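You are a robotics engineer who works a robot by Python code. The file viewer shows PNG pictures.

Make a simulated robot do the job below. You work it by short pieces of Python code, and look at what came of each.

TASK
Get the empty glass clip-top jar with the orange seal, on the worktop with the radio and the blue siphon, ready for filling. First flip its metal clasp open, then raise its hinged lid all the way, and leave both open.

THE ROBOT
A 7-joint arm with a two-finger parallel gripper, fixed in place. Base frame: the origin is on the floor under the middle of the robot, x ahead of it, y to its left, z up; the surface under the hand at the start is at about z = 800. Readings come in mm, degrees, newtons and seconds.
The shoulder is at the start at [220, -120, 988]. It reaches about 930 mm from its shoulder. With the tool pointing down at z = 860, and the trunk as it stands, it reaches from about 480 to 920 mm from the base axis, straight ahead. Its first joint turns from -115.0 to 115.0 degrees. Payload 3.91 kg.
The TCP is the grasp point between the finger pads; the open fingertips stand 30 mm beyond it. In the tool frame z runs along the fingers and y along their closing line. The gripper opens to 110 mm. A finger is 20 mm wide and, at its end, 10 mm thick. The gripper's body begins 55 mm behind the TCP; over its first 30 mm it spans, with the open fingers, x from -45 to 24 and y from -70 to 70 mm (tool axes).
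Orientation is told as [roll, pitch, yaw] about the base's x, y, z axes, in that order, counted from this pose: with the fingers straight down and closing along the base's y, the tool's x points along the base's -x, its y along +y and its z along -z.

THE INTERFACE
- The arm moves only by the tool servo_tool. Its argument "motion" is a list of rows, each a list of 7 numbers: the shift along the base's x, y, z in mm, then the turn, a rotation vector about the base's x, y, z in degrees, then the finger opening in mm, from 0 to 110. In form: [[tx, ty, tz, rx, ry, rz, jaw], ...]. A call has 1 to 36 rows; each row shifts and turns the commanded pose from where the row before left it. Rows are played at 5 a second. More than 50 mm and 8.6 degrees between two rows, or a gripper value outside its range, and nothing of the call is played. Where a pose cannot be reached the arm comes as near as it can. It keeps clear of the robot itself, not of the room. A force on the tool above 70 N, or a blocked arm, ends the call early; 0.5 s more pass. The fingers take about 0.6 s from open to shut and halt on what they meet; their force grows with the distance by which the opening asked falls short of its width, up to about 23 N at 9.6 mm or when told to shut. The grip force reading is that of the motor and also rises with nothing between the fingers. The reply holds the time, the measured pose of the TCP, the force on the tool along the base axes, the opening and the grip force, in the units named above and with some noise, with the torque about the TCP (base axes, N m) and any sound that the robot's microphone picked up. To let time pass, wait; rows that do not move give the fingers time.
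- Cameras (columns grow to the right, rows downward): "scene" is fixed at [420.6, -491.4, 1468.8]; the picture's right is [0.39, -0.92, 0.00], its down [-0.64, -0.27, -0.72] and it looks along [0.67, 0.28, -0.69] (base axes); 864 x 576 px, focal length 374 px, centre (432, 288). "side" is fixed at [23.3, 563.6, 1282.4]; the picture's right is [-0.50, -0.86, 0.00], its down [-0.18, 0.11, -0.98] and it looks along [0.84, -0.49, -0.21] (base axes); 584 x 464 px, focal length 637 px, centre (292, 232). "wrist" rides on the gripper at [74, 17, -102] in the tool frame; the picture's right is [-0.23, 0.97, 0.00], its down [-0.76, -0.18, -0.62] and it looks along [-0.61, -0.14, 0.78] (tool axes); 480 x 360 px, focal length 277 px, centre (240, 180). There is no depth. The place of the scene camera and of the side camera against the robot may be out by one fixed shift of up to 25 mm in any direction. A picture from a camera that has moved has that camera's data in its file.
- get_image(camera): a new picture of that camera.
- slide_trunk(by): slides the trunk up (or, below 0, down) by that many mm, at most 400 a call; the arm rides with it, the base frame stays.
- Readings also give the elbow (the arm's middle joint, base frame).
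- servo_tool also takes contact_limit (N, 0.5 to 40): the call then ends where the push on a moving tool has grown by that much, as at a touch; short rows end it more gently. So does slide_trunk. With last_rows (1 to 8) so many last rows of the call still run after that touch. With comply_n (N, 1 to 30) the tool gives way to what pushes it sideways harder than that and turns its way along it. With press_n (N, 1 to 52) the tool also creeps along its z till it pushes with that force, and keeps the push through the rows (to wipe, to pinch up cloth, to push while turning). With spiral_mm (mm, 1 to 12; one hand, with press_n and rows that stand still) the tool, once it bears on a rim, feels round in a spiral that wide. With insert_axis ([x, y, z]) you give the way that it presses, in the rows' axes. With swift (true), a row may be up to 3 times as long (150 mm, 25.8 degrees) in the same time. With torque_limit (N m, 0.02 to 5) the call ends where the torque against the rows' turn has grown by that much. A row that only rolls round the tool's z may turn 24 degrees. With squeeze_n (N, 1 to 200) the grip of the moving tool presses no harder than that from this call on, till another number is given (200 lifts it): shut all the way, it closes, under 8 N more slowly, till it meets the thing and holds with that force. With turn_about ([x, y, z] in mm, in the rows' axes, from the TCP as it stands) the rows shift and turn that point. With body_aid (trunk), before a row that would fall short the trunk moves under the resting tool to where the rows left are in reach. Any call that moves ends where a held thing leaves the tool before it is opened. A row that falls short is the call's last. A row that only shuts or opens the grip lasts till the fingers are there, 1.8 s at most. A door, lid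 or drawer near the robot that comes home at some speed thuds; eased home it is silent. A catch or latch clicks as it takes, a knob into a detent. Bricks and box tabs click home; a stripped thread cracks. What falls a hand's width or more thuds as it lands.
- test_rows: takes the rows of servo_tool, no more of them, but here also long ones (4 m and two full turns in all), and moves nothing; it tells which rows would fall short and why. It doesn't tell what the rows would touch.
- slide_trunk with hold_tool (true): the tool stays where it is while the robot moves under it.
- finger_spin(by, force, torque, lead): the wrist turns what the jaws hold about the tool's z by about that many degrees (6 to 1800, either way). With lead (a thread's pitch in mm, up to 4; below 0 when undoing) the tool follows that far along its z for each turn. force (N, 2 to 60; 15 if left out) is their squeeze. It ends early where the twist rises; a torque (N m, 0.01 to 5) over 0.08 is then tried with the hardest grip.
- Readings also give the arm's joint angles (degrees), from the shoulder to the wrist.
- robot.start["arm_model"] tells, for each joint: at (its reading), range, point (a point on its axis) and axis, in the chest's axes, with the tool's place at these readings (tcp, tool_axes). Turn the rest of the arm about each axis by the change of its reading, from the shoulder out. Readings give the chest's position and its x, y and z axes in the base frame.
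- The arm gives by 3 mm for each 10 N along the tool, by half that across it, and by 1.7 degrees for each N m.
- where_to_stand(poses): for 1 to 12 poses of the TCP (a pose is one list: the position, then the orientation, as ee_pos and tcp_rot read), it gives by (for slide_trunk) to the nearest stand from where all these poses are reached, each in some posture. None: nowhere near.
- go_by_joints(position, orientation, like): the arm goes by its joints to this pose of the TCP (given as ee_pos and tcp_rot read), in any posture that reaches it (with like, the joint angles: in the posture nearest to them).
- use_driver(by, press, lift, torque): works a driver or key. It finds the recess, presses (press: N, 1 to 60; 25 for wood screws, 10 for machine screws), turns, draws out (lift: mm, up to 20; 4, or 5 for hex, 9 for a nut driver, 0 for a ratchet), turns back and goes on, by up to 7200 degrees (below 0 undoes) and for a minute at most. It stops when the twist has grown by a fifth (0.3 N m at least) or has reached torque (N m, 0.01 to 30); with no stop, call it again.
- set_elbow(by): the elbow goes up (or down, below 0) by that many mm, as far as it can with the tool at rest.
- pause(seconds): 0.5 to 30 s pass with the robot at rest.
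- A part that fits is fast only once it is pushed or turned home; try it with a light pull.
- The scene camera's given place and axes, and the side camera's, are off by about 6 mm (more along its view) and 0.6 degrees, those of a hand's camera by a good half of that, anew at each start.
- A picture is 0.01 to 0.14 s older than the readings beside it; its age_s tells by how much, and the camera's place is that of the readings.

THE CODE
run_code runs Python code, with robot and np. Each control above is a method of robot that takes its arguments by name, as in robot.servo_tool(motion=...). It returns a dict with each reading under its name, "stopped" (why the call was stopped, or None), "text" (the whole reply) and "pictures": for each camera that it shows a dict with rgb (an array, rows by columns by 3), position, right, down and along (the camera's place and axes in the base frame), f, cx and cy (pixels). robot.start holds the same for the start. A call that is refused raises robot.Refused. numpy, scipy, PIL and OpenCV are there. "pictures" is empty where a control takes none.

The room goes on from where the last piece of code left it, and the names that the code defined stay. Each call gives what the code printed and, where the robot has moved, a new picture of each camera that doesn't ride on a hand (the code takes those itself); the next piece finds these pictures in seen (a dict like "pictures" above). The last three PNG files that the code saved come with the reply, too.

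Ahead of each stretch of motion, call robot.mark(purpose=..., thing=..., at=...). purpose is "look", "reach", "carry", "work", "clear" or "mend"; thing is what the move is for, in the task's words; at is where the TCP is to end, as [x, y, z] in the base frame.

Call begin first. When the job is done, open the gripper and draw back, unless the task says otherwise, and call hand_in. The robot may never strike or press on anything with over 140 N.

Request:
begin()

```text
The code runs in /workdir/runs/start0.
clock: 0.0
ee_pos: [644.0, -176.4, 1217.2]
tcp_rot: [-0.1, 0.1, -0.1]
ft_force: [0.8, -0.3, 0.4]
torque: [0.02, -0.01, -0.02]
grip_width: 110.1
grip_force: 0.0
joint angles: [-0.7, 8.2, -9.8, 77.9, 1.4, 94.0, -8.9]
elbow: [311.5, -122.7, 1360.4]
trunk travel left (down, up): [-563.0, 427.0]
chest position: [221.1, -0.0, 987.3]
chest axes: [[1.0, 0.0004, -0.0008], [-0.0004, 1.0, 0.0006], [0.0008, -0.0006, 1.0]]
at 0 s; pictures: scene, side
```

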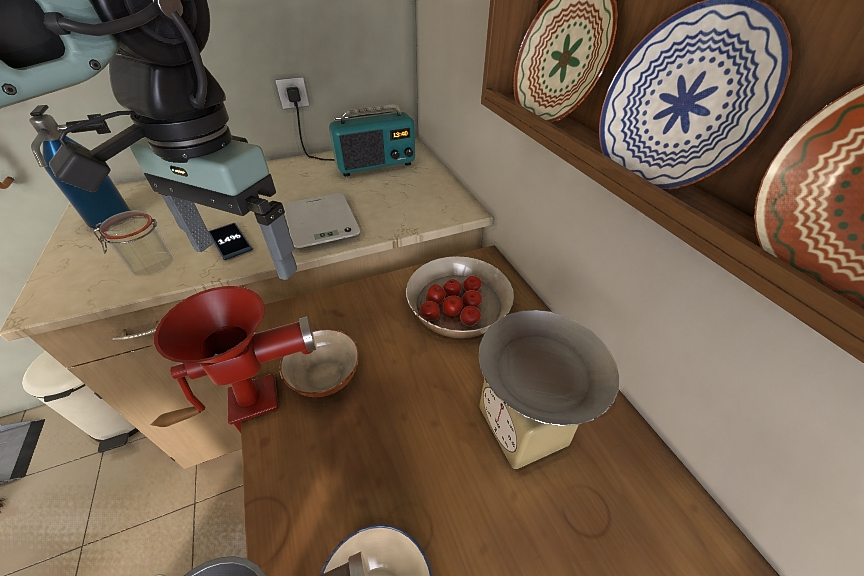

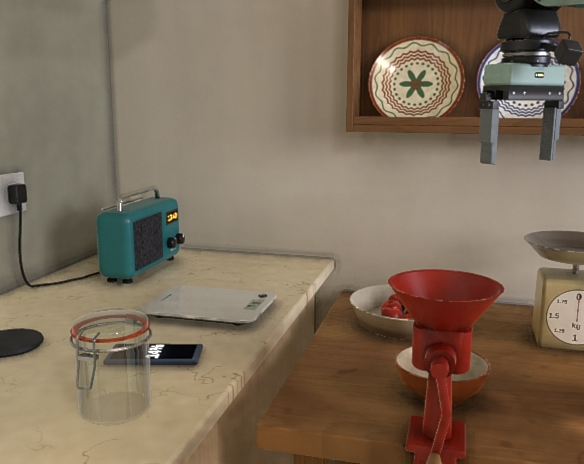

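```python
from PIL import Image
import json
s=robot.start
for k,v in s.items():
    if k!='pictures': print(k, v)
for c,p in s['pictures'].items():
    print(c,{k:v for k,v in p.items() if k!='rgb'})
def crop(p,box,sc,name):
    im=Image.fromarray(p['rgb'].astype(np.uint8)).crop(box)
    im=im.resize((int(im.width*sc),int(im.height*sc)),Image.BICUBIC); im.save(name)
crop(s['pictures']['scene'],(70,180,200,290),7,'a.png')
crop(s['pictures']['side'],(50,290,180,440),6,'b.png')
r=robot.get_image(camera='wrist')
print({k:v for k,v in r.items() if k!='pictures'})
p=r['pictures']['wrist']; print({k:v for k,v in p.items() if k!='rgb'})
Image.fromarray(p['rgb']).save('c.png')
```

```text
stopped None
text clock: 0.0
ee_pos: [644.0, -176.4, 1217.2]
tcp_rot: [-0.1, 0.1, -0.1]
ft_force: [0.8, -0.3, 0.4]
torque: [0.02, -0.01, -0.02]
grip_width: 110.1
grip_force: 0.0
joint angles: [-0.7, 8.2, -9.8, 77.9, 1.4, 94.0, -8.9]
elbow: [311.5, -122.7, 1360.4]
trunk travel left (down, up): [-563.0, 427.0]
chest position: [221.1, -0.0, 987.3]
chest axes: [[1.0, 0.0004, -0.0008], [-0.0004, 1.0, 0.0006], [0.0008, -0.0006, 1.0]]
clock 0.0
ee_pos [644.0, -176.4, 1217.2]
tcp_rot [-0.1, 0.1, -0.1]
ft_force [0.8, -0.3, 0.4]
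torque [0.02, -0.01, -0.02]
grip_width 110.1
grip_force 0.0
joint angles [-0.7, 8.2, -9.8, 77.9, 1.4, 94.0, -8.9]
elbow [311.5, -122.7, 1360.4]
trunk travel left (down, up) [-563.0, 427.0]
chest position [221.1, -0.0, 987.3]
chest axes [[1.0, 0.0004, -0.0008], [-0.0004, 1.0, 0.0006], [0.0008, -0.0006, 1.0]]
arm_model {'at': [-0.74, 8.2, -9.82, 77.92, 1.4, 94.0, -8.9], 'range': [[-112.0, 112.0], [-18.0, 155.0], [-147.0, 147.0], [2.0, 147.0], [-164.0, 164.0], [-115.0, 115.0], [-172.0, 172.0]], 'point': [[-0.7, -119.5, -99.5], [-0.8, -119.5, 0.5], [15.4, -119.2, 113.8], [90.5, -124.6, 372.9], [194.7, -139.9, 418.5], [421.5, -175.4, 434.7], [421.5, -175.4, 364.7]], 'axis': [[0.0008, -0.0006, -1.0], [-0.0129, 0.9999, -0.0006], [0.1418, 0.0024, 0.9899], [0.1562, 0.9874, -0.0248], [0.9855, -0.1541, 0.0706], [0.1545, 0.988, -0.0004], [0.0008, -0.0005, -1.0]], 'slides': [False, False, False, False, False, False, False], 'tcp': [421.6, -175.5, 229.7], 'tool_axes': [[-1.0, -0.0001, -0.0008], [-0.0001, 1.0, -0.0005], [0.0008, -0.0005, -1.0]]}
scene {'position': array([ 420.6, -491.4, 1468.8]), 'right': array([ 0.3864, -0.9223,  0.    ]), 'down': array([-0.6383, -0.2674, -0.7218]), 'along': array([ 0.6658,  0.2789, -0.6921]), 'f': 374.0, 'cx': 432.0, 'cy': 288.0, 'age_s': 0.095}
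wrist {'position': array([ 569.3, -160.8, 1318.5]), 'right': array([2.272e-01, 9.739e-01, 6.000e-04]), 'down': array([ 0.7615, -0.178 ,  0.6233]), 'along': array([ 0.6072, -0.1411, -0.782 ]), 'f': 276.8, 'cx': 240.0, 'cy': 180.0, 'age_s': 0.103}
side {'position': array([  23.3,  563.6, 1282.4]), 'right': array([-0.5033, -0.8641,  0.    ]), 'down': array([-0.1812,  0.1055, -0.9778]), 'along': array([ 0.8449, -0.4922, -0.2097]), 'f': 637.4, 'cx': 292.0, 'cy': 232.0, 'age_s': 0.082}
{'stopped': None, 'text': 'taken', 'taken': ''}
{'position': array([ 569.3, -160.8, 1318.5]), 'right': array([2.272e-01, 9.739e-01, 6.000e-04]), 'down': array([ 0.7615, -0.178 ,  0.6233]), 'along': array([ 0.6072, -0.1411, -0.782 ]), 'f': 276.8, 'cx': 240.0, 'cy': 180.0, 'age_s': 0.103}
at 0 s; pictures: a.png, b.png, c.png
```

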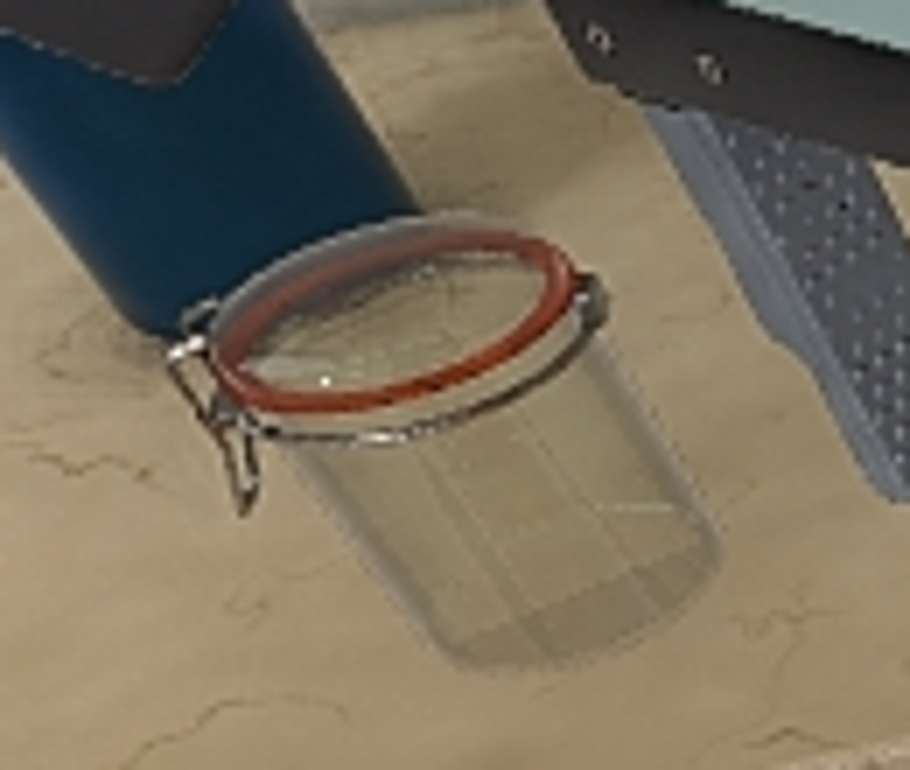

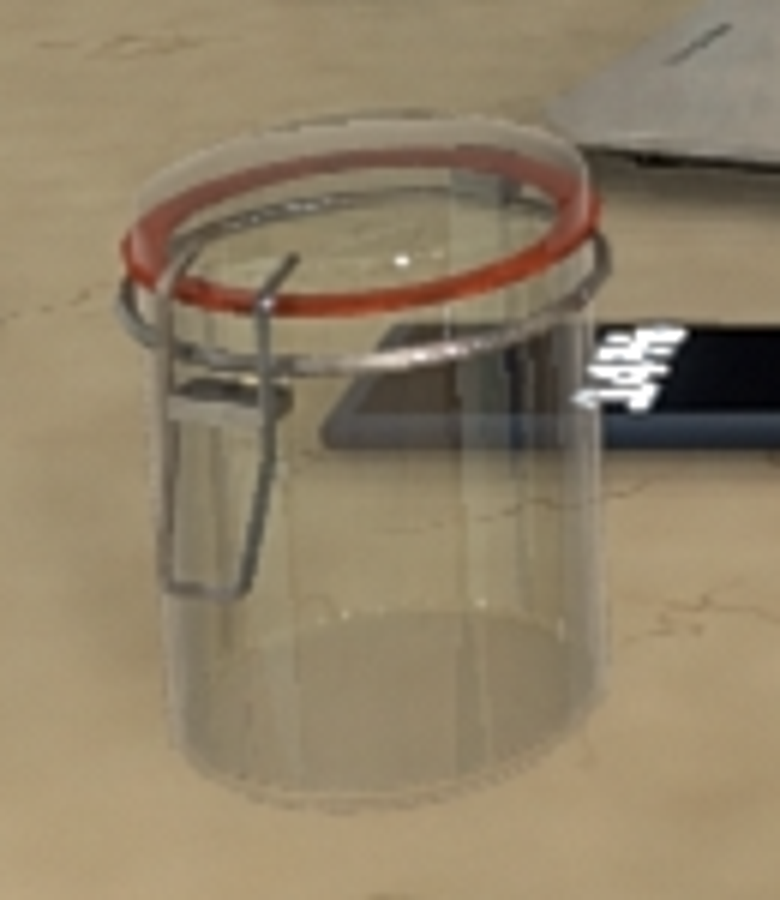

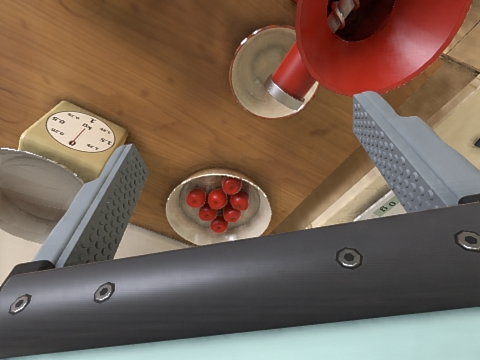

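```python
def ray(p,uv):
    d=p['along']+p['right']*(uv[0]-p['cx'])/p['f']+p['down']*(uv[1]-p['cy'])/p['f']
    return np.array(p['position'],float), d/np.linalg.norm(d)
def tri(obs):
    A=np.zeros((3,3));b=np.zeros(3)
    for p,uv in obs:
        o,d=ray(p,uv);M=np.eye(3)-np.outer(d,d);A+=M;b+=M@o
    X=np.linalg.solve(A,b)
    return X.round(1),[round(float(np.linalg.norm(np.cross(X-ray(p,uv)[0],ray(p,uv)[1]))),1) for p,uv in obs]
def proj(p,X):
    X=np.asarray(X,float)-p['position']
    z=X@p['along']
    return np.stack([p['cx']+p['f']*(X@p['right'])/z,p['cy']+p['f']*(X@p['down'])/z],-1)
def onz(p,uv,z):
    o,d=ray(p,uv); return (o+d*(z-o[2])/d[2]).round(1)
sc=s['pictures']['scene'];sd=s['pictures']['side']
A=lambda x,y:(70+x/7,180+y/7)
B=lambda x,y:(50+x/6,290+y/6)
print('seal centre',tri([(sc,A(397,322)),(sd,B(365,230))]))
print('lever tip',tri([(sc,A(243,510)),(sd,B(205,592))]))
print('hinge',tri([(sc,A(592,295)),(sd,B(485,187))]))
print('pivot',tri([(sc,A(220,412)),(sd,B(222,400))]))
print('bottom',tri([(sc,A(582,598)),(sd,B(390,710))]))
# gripper tips
print('tips', proj(sc,[[644,-176.4+60,1187],[644,-176.4-60,1187]]),proj(sd,[[644,-176.4+60,1187],[644,-176.4-60,1187]]))
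Image.fromarray(sc['rgb']).resize((1728,1152),Image.BICUBIC).save('a.png')
Image.fromarray(sd['rgb']).resize((1168,928),Image.BICUBIC).save('b.png')
```

```text
seal centre (array([ 789.5,  381. , 1001. ]), [3.6, 3.6])
lever tip (array([740.3, 427.3, 950.3]), [2.3, 2.3])
hinge (array([826.7, 346.2, 994.3]), [5.8, 5.8])
pivot (array([749.3, 419.7, 984.9]), [2.1, 2.1])
bottom (array([789.6, 381.5, 890.7]), [2.0, 2.0])
tips [[215.50428168 255.07781337]
 [297.80777993 281.34741121]] [[491.52196694 166.07355826]
 [549.40836192 161.62287851]]
at 0 s; pictures: a.png, b.png
```

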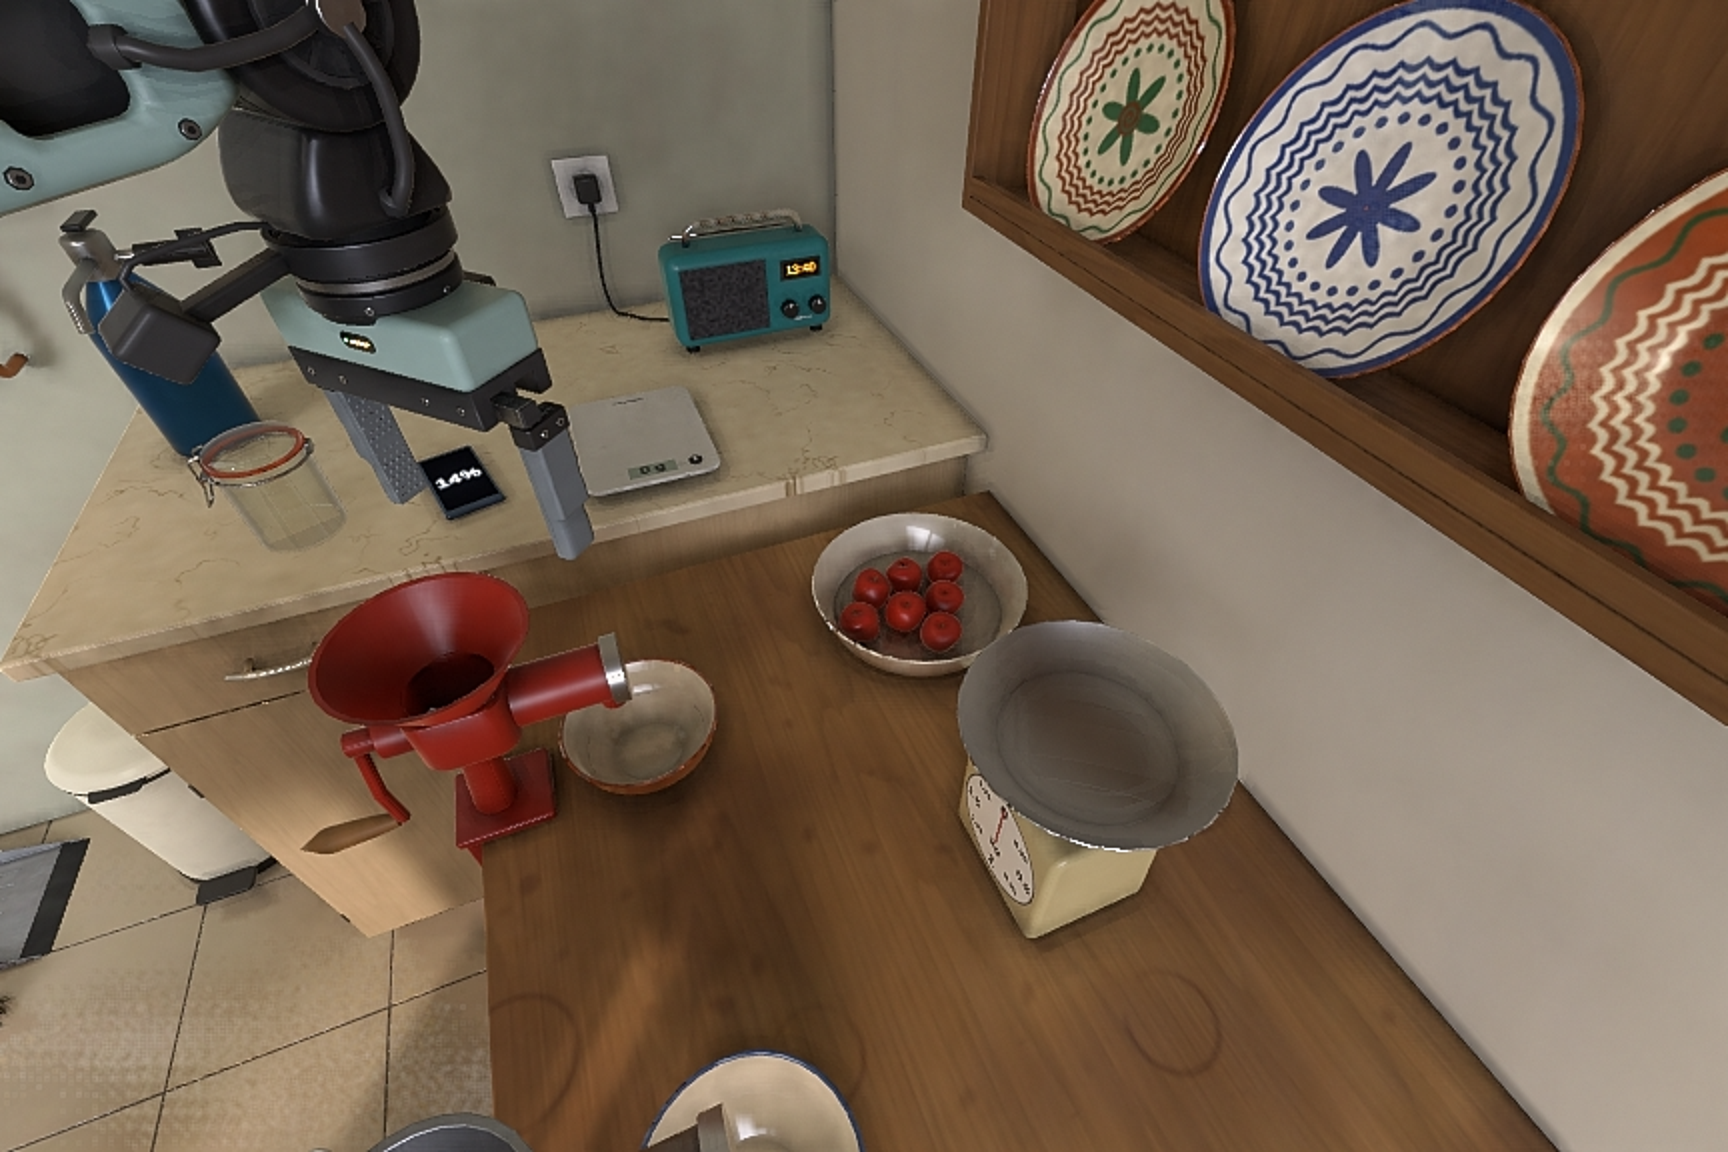

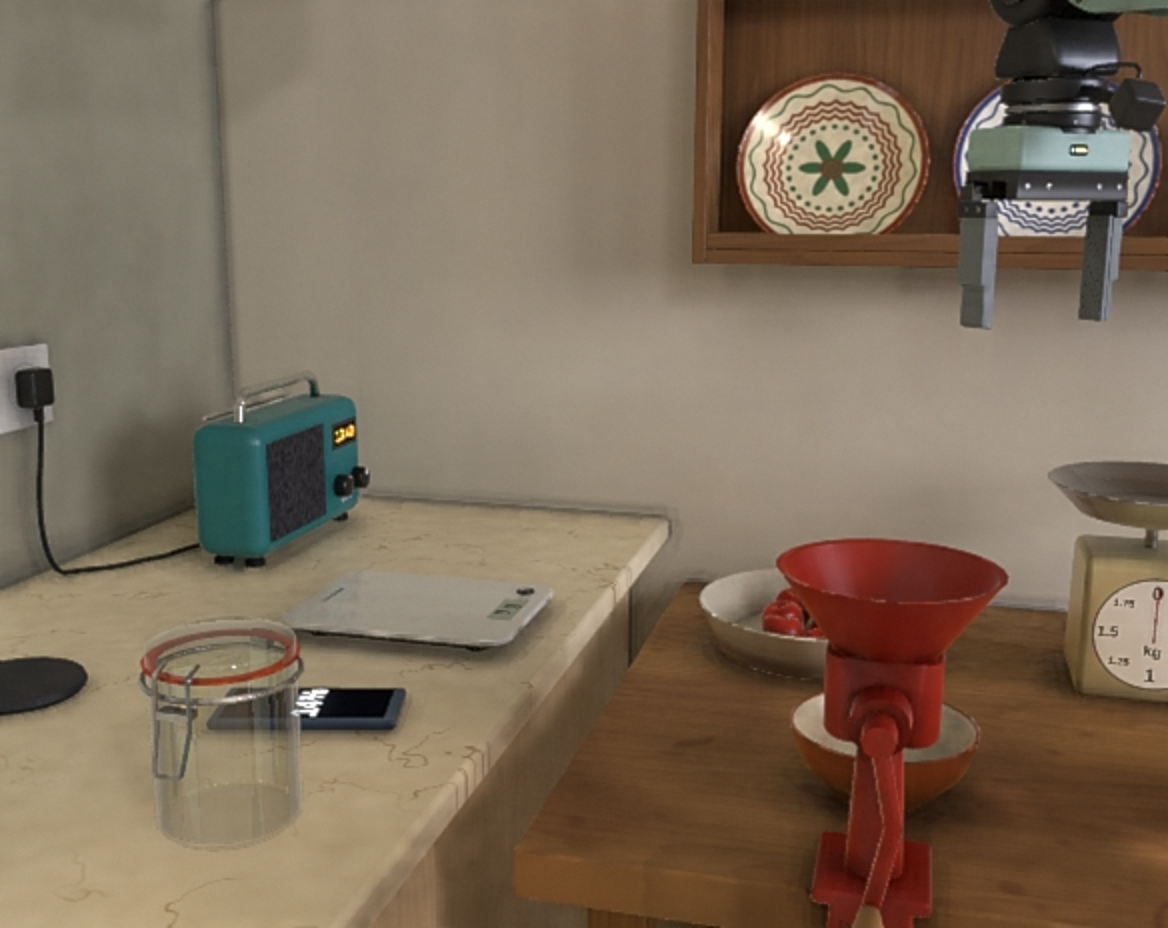

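```python
crop(sc,(150,180,320,300),6,'a.png')
crop(sd,(460,70,584,180),8,'b.png')
print(tri([(sc,(286.5,275)),(sd,(546.5,160))]))
print(tri([(sc,(201.5,248.5)),(sd,(488,163.5))]))
for n,uv in dict(siphon_base=(112,213),phone=(231,241),c1=(2,333),c2=(492,218)).items(): print(n,onz(sc,uv,890))
print('hopper',tri([(sc,(210,324)),(sd,(446,285))]))
print('phone',tri([(sc,(252,252)),(sd,(202,345))]))
```

```text
(array([ 641.7, -224.7, 1191.7]), [2.0, 2.0])
(array([ 639.7, -102.9, 1193.4]), [2.1, 2.1])
siphon_base [910.4 694.7 890. ]
phone [938.7 286.4 890. ]
c1 [528.2 479.9 890. ]
c2 [1301.  -303.3  890. ]
hopper (array([ 634.8,  -33.2, 1032. ]), [0.9, 0.9])
phone (array([924.3, 204.8, 890.9]), [1.0, 1.0])
at 0 s; pictures: a.png, b.png
```

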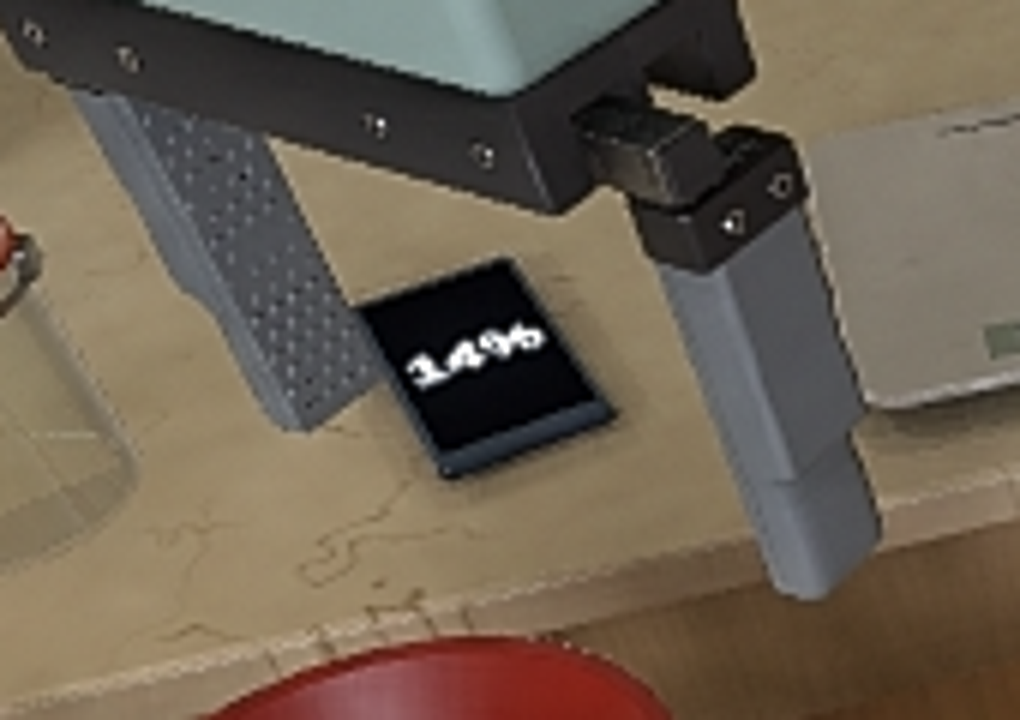

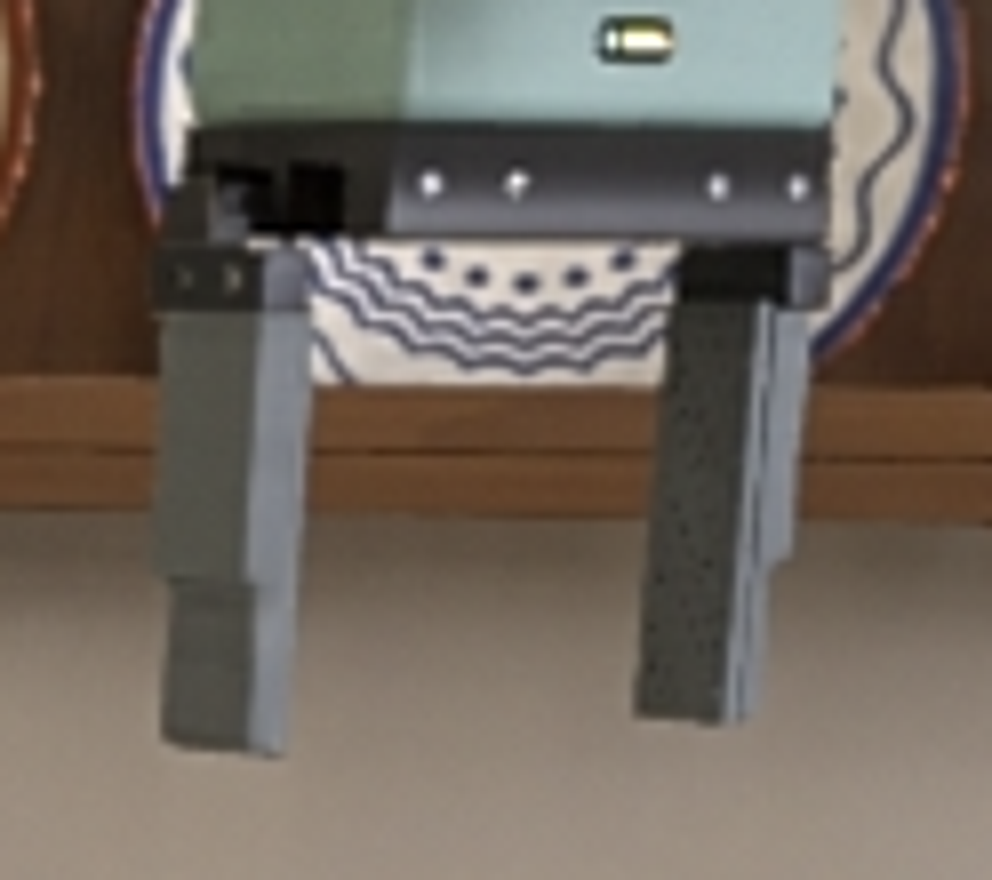

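```python
from scipy.spatial.transform import Rotation as Rot, Slerp
def avg(cam,n=8):
    ps=[robot.get_image(camera=cam)['pictures'][cam] for _ in range(n)]
    p=dict(ps[-1]); p['rgb']=np.mean([q['rgb'].astype(float) for q in ps],0).round().astype(np.uint8); return p
sc0=avg('scene',10); sd0=avg('side',10)
crop(sc0,(85,205,135,265),16,'a.png')
crop(sd0,(60,300,160,400),10,'b.png')
R0=np.diag([-1.,1,-1])
def R_of(rpy): return Rot.from_euler('xyz',rpy,degrees=True).as_matrix()@R0
def rpy_of(R): return Rot.from_matrix(R@R0.T).as_euler('xyz',degrees=True)
def rows_from(poses,p0,Rc):
    rows=[];p=np.array(p0,float);R=Rc
    for (q,Q,j) in poses:
        rv=Rot.from_matrix(Q@R.T).as_rotvec(degrees=True)
        rows.append([*map(float,np.asarray(q)-p),*map(float,rv),float(j)]);p=np.asarray(q,float);R=Q
    return rows
for tgt in [([743,414,965],[0,0,-43]),([743,414,965],[0,-20,47]),([743,414,955],[0,-65,47]),([743,414,955],[0,-90,47]),([792,368,1020],[0,0,-43])]:
    r=robot.where_to_stand(poses=[tgt[0]+tgt[1]]); print(tgt,r['text'])
```

```text
([743, 414, 965], [0, 0, -43]) by: None
([743, 414, 965], [0, -20, 47]) by: 100.0
([743, 414, 955], [0, -65, 47]) by: 0.0
([743, 414, 955], [0, -90, 47]) by: 0.0
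([792, 368, 1020], [0, 0, -43]) by: None
at 0 s; pictures: scene, side, a.png, b.png
```

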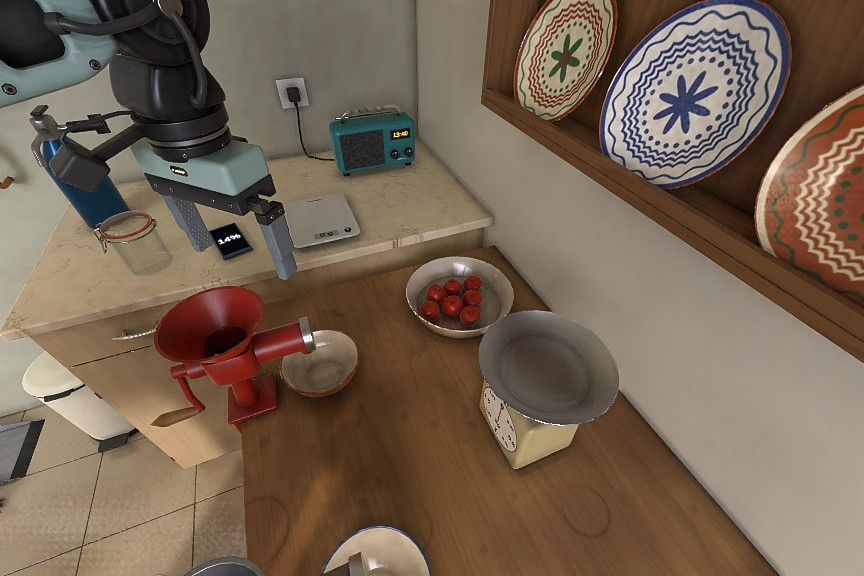

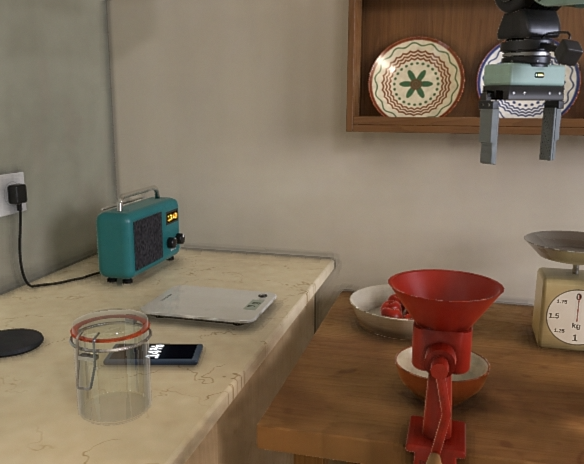

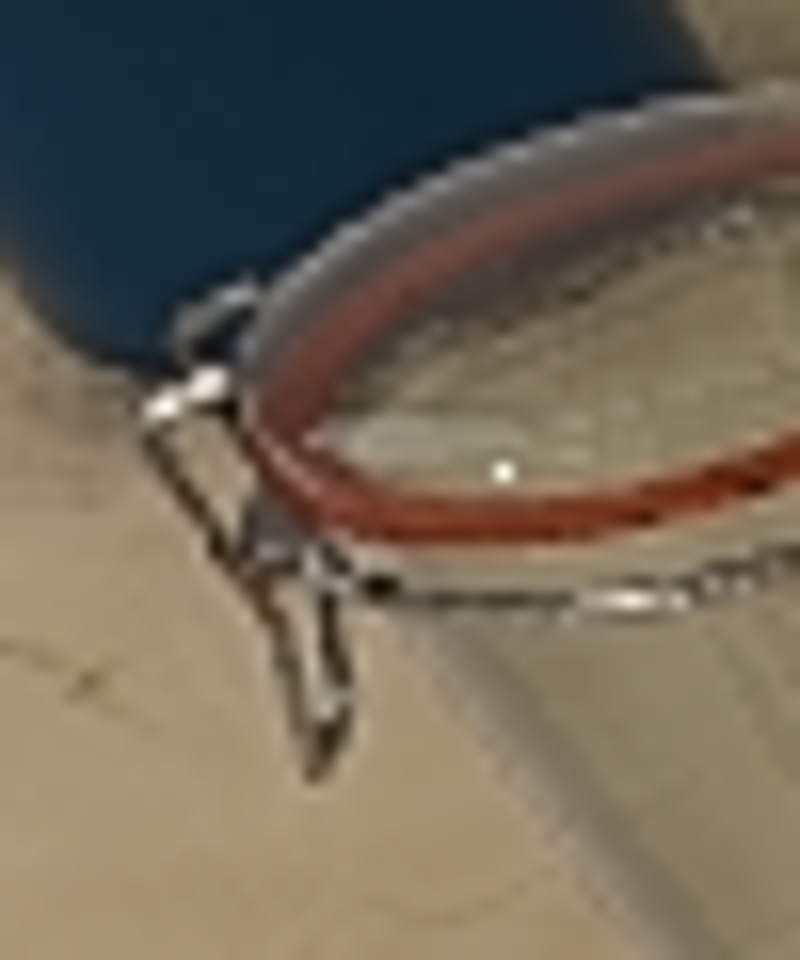

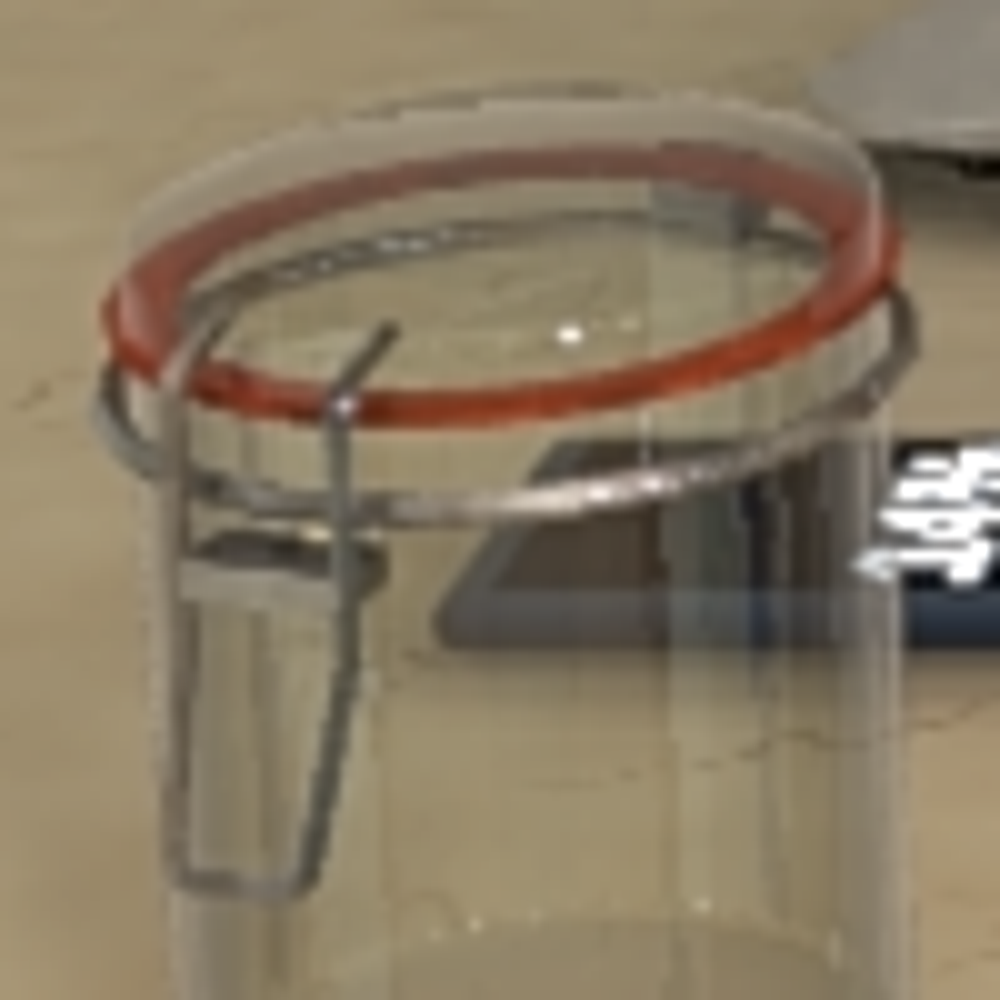

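```python
def bez(P,t):
    P=[np.array(p,float) for p in P]
    while len(P)>1: P=[(1-t)*a+t*b for a,b in zip(P[:-1],P[1:])]
    return P[0]
def ease(n): 
    u=np.arange(1,n+1)/n; return 0.5*u+0.5*(3*u**2-2*u**3)
def path(P,Ra,Rb,ja,jb,n):
    sl=Slerp([0,1],Rot.from_matrix([Ra,Rb]))
    return [(bez(P,t),sl(min(t,1)).as_matrix(),ja+(jb-ja)*t) for t in ease(n)]
p0=np.array(s['ee_pos']);Rc=R_of(s['tcp_rot'])
Rpre=R_of([0,-62,47]);ppre=np.array([673,334,1011.])
poses=path([p0,[610,200,1200],ppre],Rc,Rpre,110,110,18)
rows=rows_from(poses,p0,Rc)
print(np.round([np.linalg.norm(r[:3]) for r in rows]),np.round([np.linalg.norm(r[3:6]) for r in rows],1))
print(np.round([q[0] for q in poses]))
print(robot.test_rows(motion=rows)['text'])
print(Rpre.round(2))
```

```text
[24. 30. 34. 37. 39. 40. 40. 40. 39. 37. 36. 34. 31. 29. 26. 23. 19. 15.] [2.5 3.1 3.6 4.1 4.5 4.8 5.1 5.2 5.3 5.3 5.2 5.1 4.8 4.5 4.1 3.6 3.1 2.5]
[[ 642. -152. 1216.]
 [ 640. -123. 1214.]
 [ 637.  -89. 1211.]
 [ 635.  -53. 1206.]
 [ 633.  -14. 1200.]
 [ 632.   25. 1192.]
 [ 632.   65. 1182.]
 [ 633.  103. 1171.]
 [ 634.  139. 1157.]
 [ 637.  174. 1142.]
 [ 640.  205. 1125.]
 [ 644.  233. 1108.]
 [ 649.  258. 1090.]
 [ 654.  280. 1072.]
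 [ 659.  298. 1054.]
 [ 664.  313. 1038.]
 [ 669.  325. 1023.]
 [ 673.  334. 1011.]]
every row is in reach
[[-0.32 -0.73  0.6 ]
 [-0.34  0.68  0.65]
 [-0.88  0.   -0.47]]
at 0 s; pictures: scene, side
```

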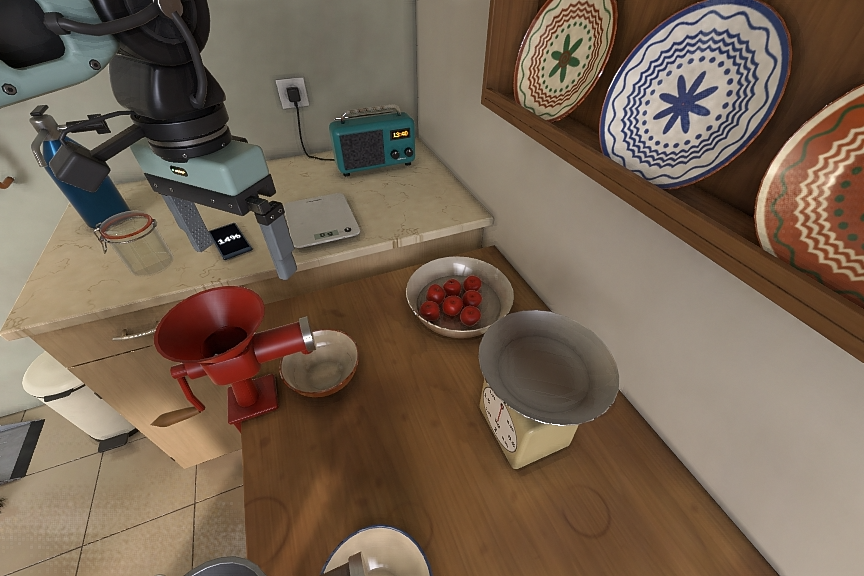

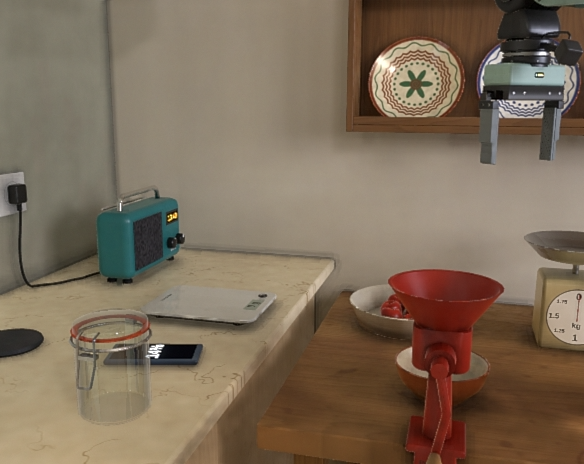

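```python
def show(r):
    print({k:r.get(k) for k in ['stopped','clock','ee_pos','tcp_rot','ft_force','torque','grip_width','grip_force','joint angles','elbow']})
    for l in r['text'].split('\n'):
        if l.split(':')[0] not in ('clock','ee_pos','tcp_rot','ft_force','torque','grip_width','grip_force','joint angles','elbow','chest position','chest axes','trunk travel left (down, up)'): print('  >',l)
robot.mark(purpose='reach',thing='metal clasp of the clip-top jar',at=ppre.tolist())
r=robot.servo_tool(motion=rows); show(r); last=r
w1=avg('wrist',8); sd1=avg('side',6); sc1=avg('scene',6)
Image.fromarray(w1['rgb'][::-1,::-1]).resize((1440,1080),Image.BICUBIC).save('a.png')
print({k:v for k,v in w1.items() if k!='rgb'})
```

```text
{'stopped': None, 'clock': 4.8, 'ee_pos': [671.7, 332.8, 1012.6], 'tcp_rot': [-0.3, -62.1, 47.3], 'ft_force': [0.2, -0.2, 0.3], 'torque': [-0.02, 0.0, 0.01], 'grip_width': 110.1, 'grip_force': 0.1, 'joint angles': [-53.8, 24.7, -11.7, 110.4, -19.2, -18.0, 20.6], 'elbow': [343.2, 32.5, 1320.2]}
  > joints allow a turn about the tool's z of: [320.0, -130.0]
{'position': array([573.9, 254.7, 994.7]), 'right': array([-0.6424,  0.7403,  0.1982]), 'down': array([-0.0037, -0.2616,  0.9652]), 'along': array([0.7663, 0.6194, 0.1708]), 'f': 276.8, 'cx': 240.0, 'cy': 180.0, 'age_s': 0.1}
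at 5 s; pictures: scene, side, a.png
```

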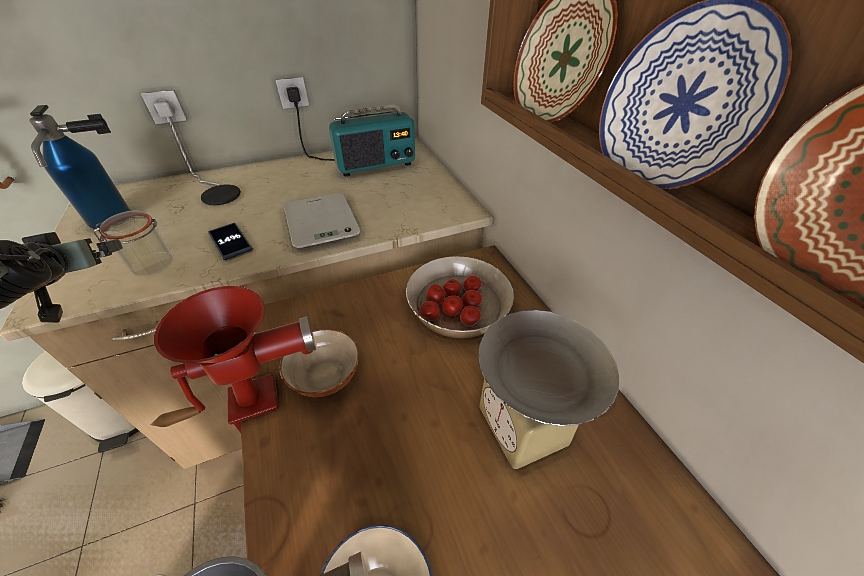

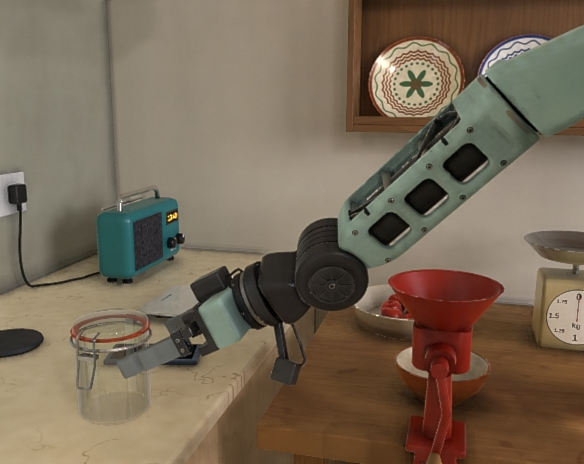

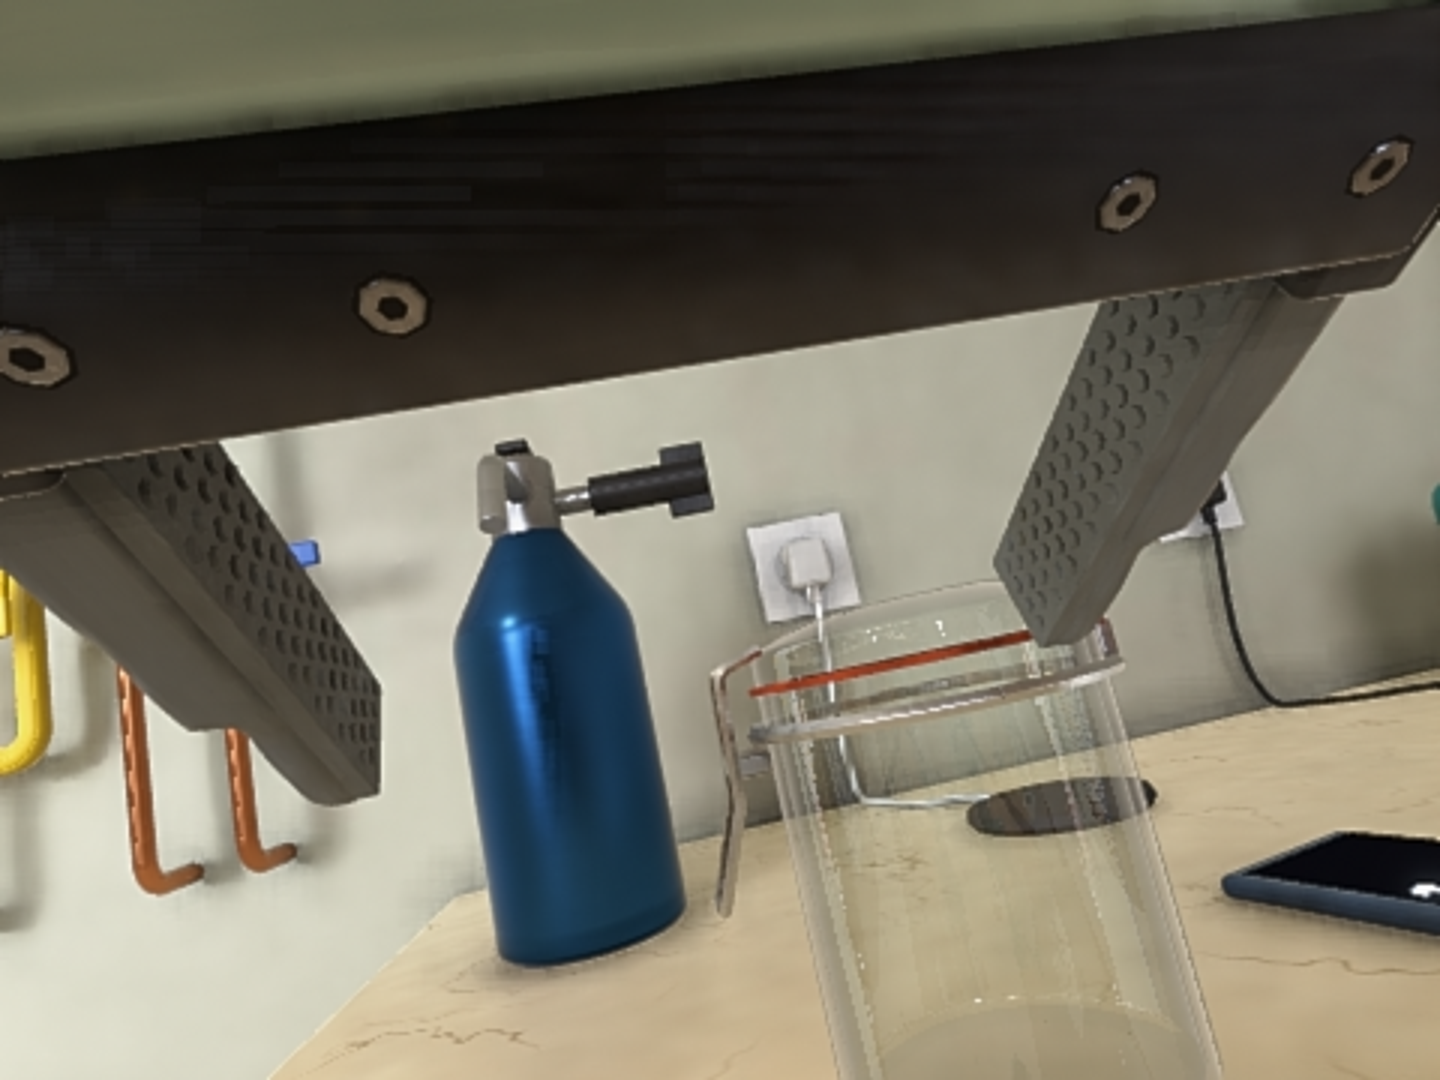

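```python
import cv2
def rect(p,target,f=2200,size=(1100,1000),level=True):
    d=np.asarray(target,float)-p['position']; 
    al=d.copy()
    if level: al[2]=0
    al/=np.linalg.norm(al); ri=np.cross(al,[0,0,1]); ri/=np.linalg.norm(ri); dn=np.cross(al,ri)
    cx=size[0]/2; cy=size[1]/2-f*(d@dn)/(d@al)
    u,v=np.meshgrid(np.arange(size[0]),np.arange(size[1]))
    D=al+ri*((u-cx)/f)[...,None]+dn*((v-cy)/f)[...,None]
    uv=proj(p,D+p['position']).astype(np.float32)-0.5
    im=cv2.remap(p['rgb'],uv[...,0],uv[...,1],cv2.INTER_CUBIC)
    return dict(position=np.array(p['position']),right=ri,down=dn,along=al,f=f,cx=cx-0.5+0.5,cy=cy,rgb=im)
v1=rect(w1,[775,385,965],f=1900,size=(1200,1100)); Image.fromarray(v1['rgb']).save('a.png')
v1z=rect(w1,[748,410,978],f=3200,size=(700,1100)); Image.fromarray(v1z['rgb']).save('b.png')
crop(sd1,(60,290,240,430),6,'c.png')
```

```text
at 5 s; pictures: a.png, b.png, c.png
```

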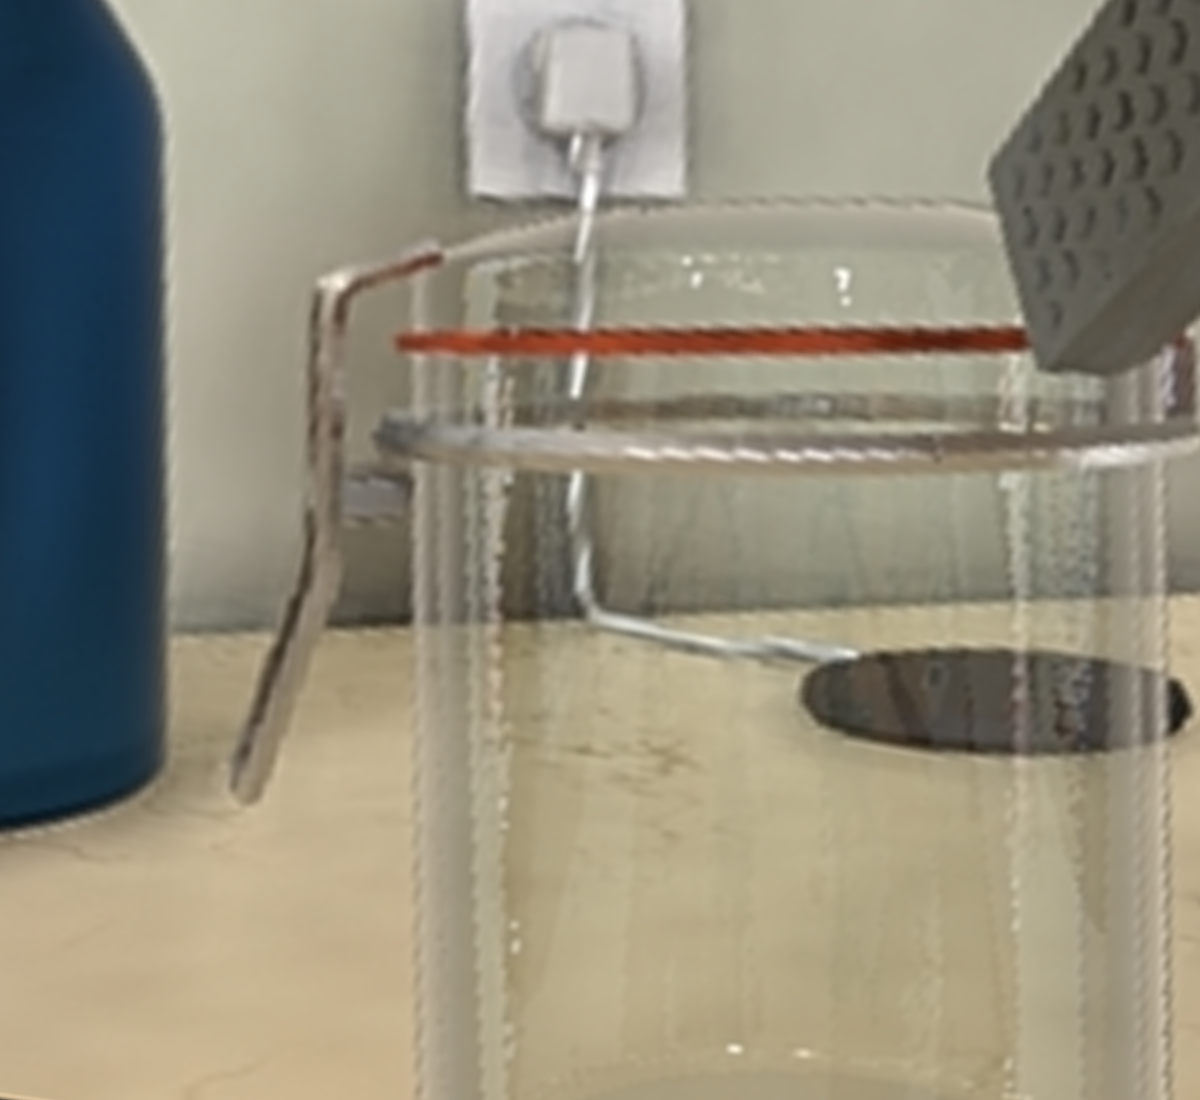

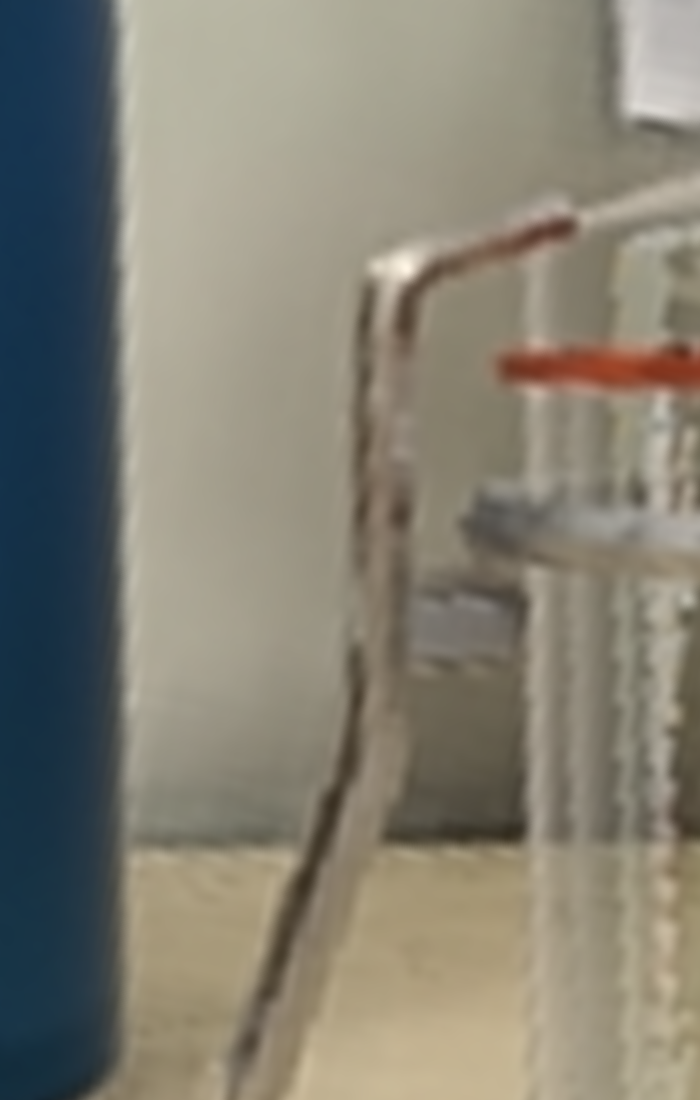

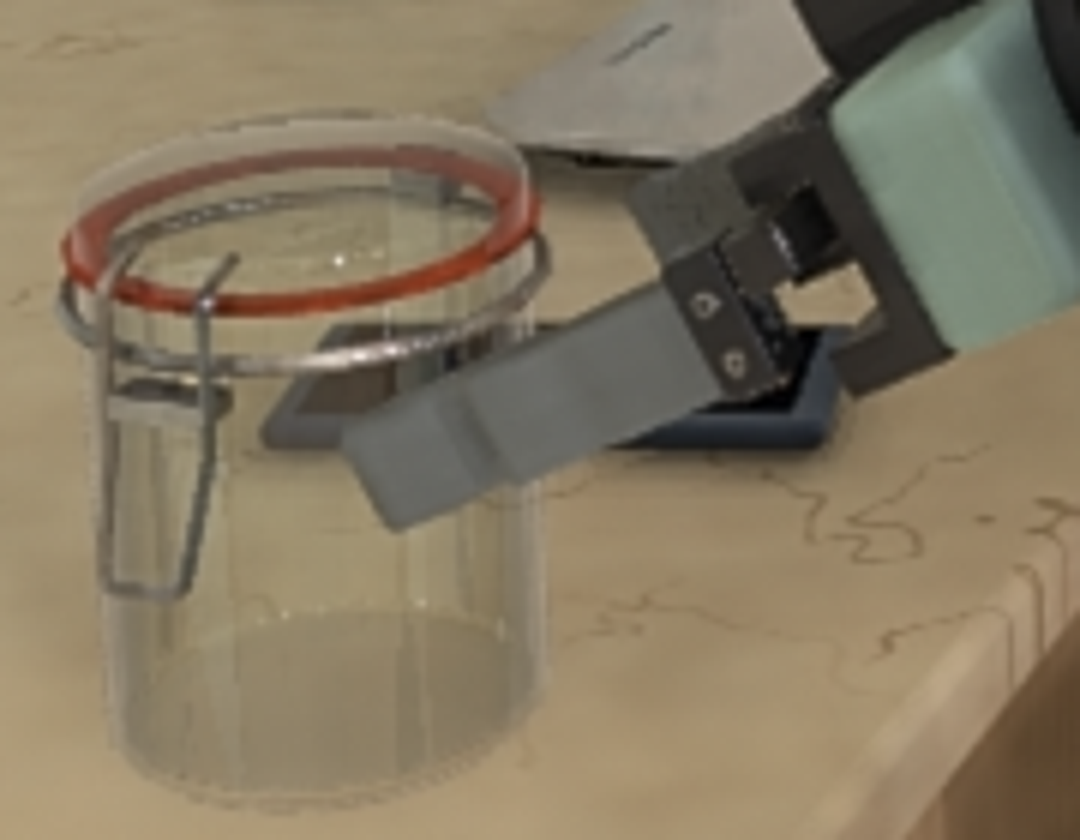

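```python
from PIL import ImageDraw
def toolpts(r,pts):
    return np.array(r['ee_pos'])+np.asarray(pts,float)@R_of(r['tcp_rot']).T
def overlay(p,pts,box,sc,name,flip=False):
    im=Image.fromarray(p['rgb']).crop(box); im=im.resize((int(im.width*sc),int(im.height*sc)),Image.BICUBIC)
    d=ImageDraw.Draw(im)
    for u,v in proj(p,pts):
        x=(u-box[0])*sc;y=(v-box[1])*sc; d.ellipse([x-3,y-3,x+3,y+3],outline=(0,255,0),fill=(255,0,255))
    if flip: im=im.rotate(180)
    im.save(name)
def fingers(w): return [[x,sg*(w/2+t),z] for x in(-10,10) for sg in(-1,1) for t in (0,10) for z in (30,)]
pts=toolpts(last,fingers(110))
overlay(w1,pts,(80,60,400,200),4.5,'a.png',True)
overlay(sd1,pts,(60,290,240,430),6,'b.png')
print(proj(sd1,toolpts(last,[[-10,65,30],[10,65,30]])))
print(proj(w1,toolpts(last,[[-10,55,30],[10,55,30],[-10,-55,30],[10,-55,30]])))
```

```text
[[127.18051465 365.51039938]
 [136.35884542 382.12033493]]
[[341.39594933 134.50604476]
 [341.253963    99.46512068]
 [150.5756713  171.88529402]
 [135.14633023 143.38051845]]
at 5 s; pictures: a.png, b.png
```

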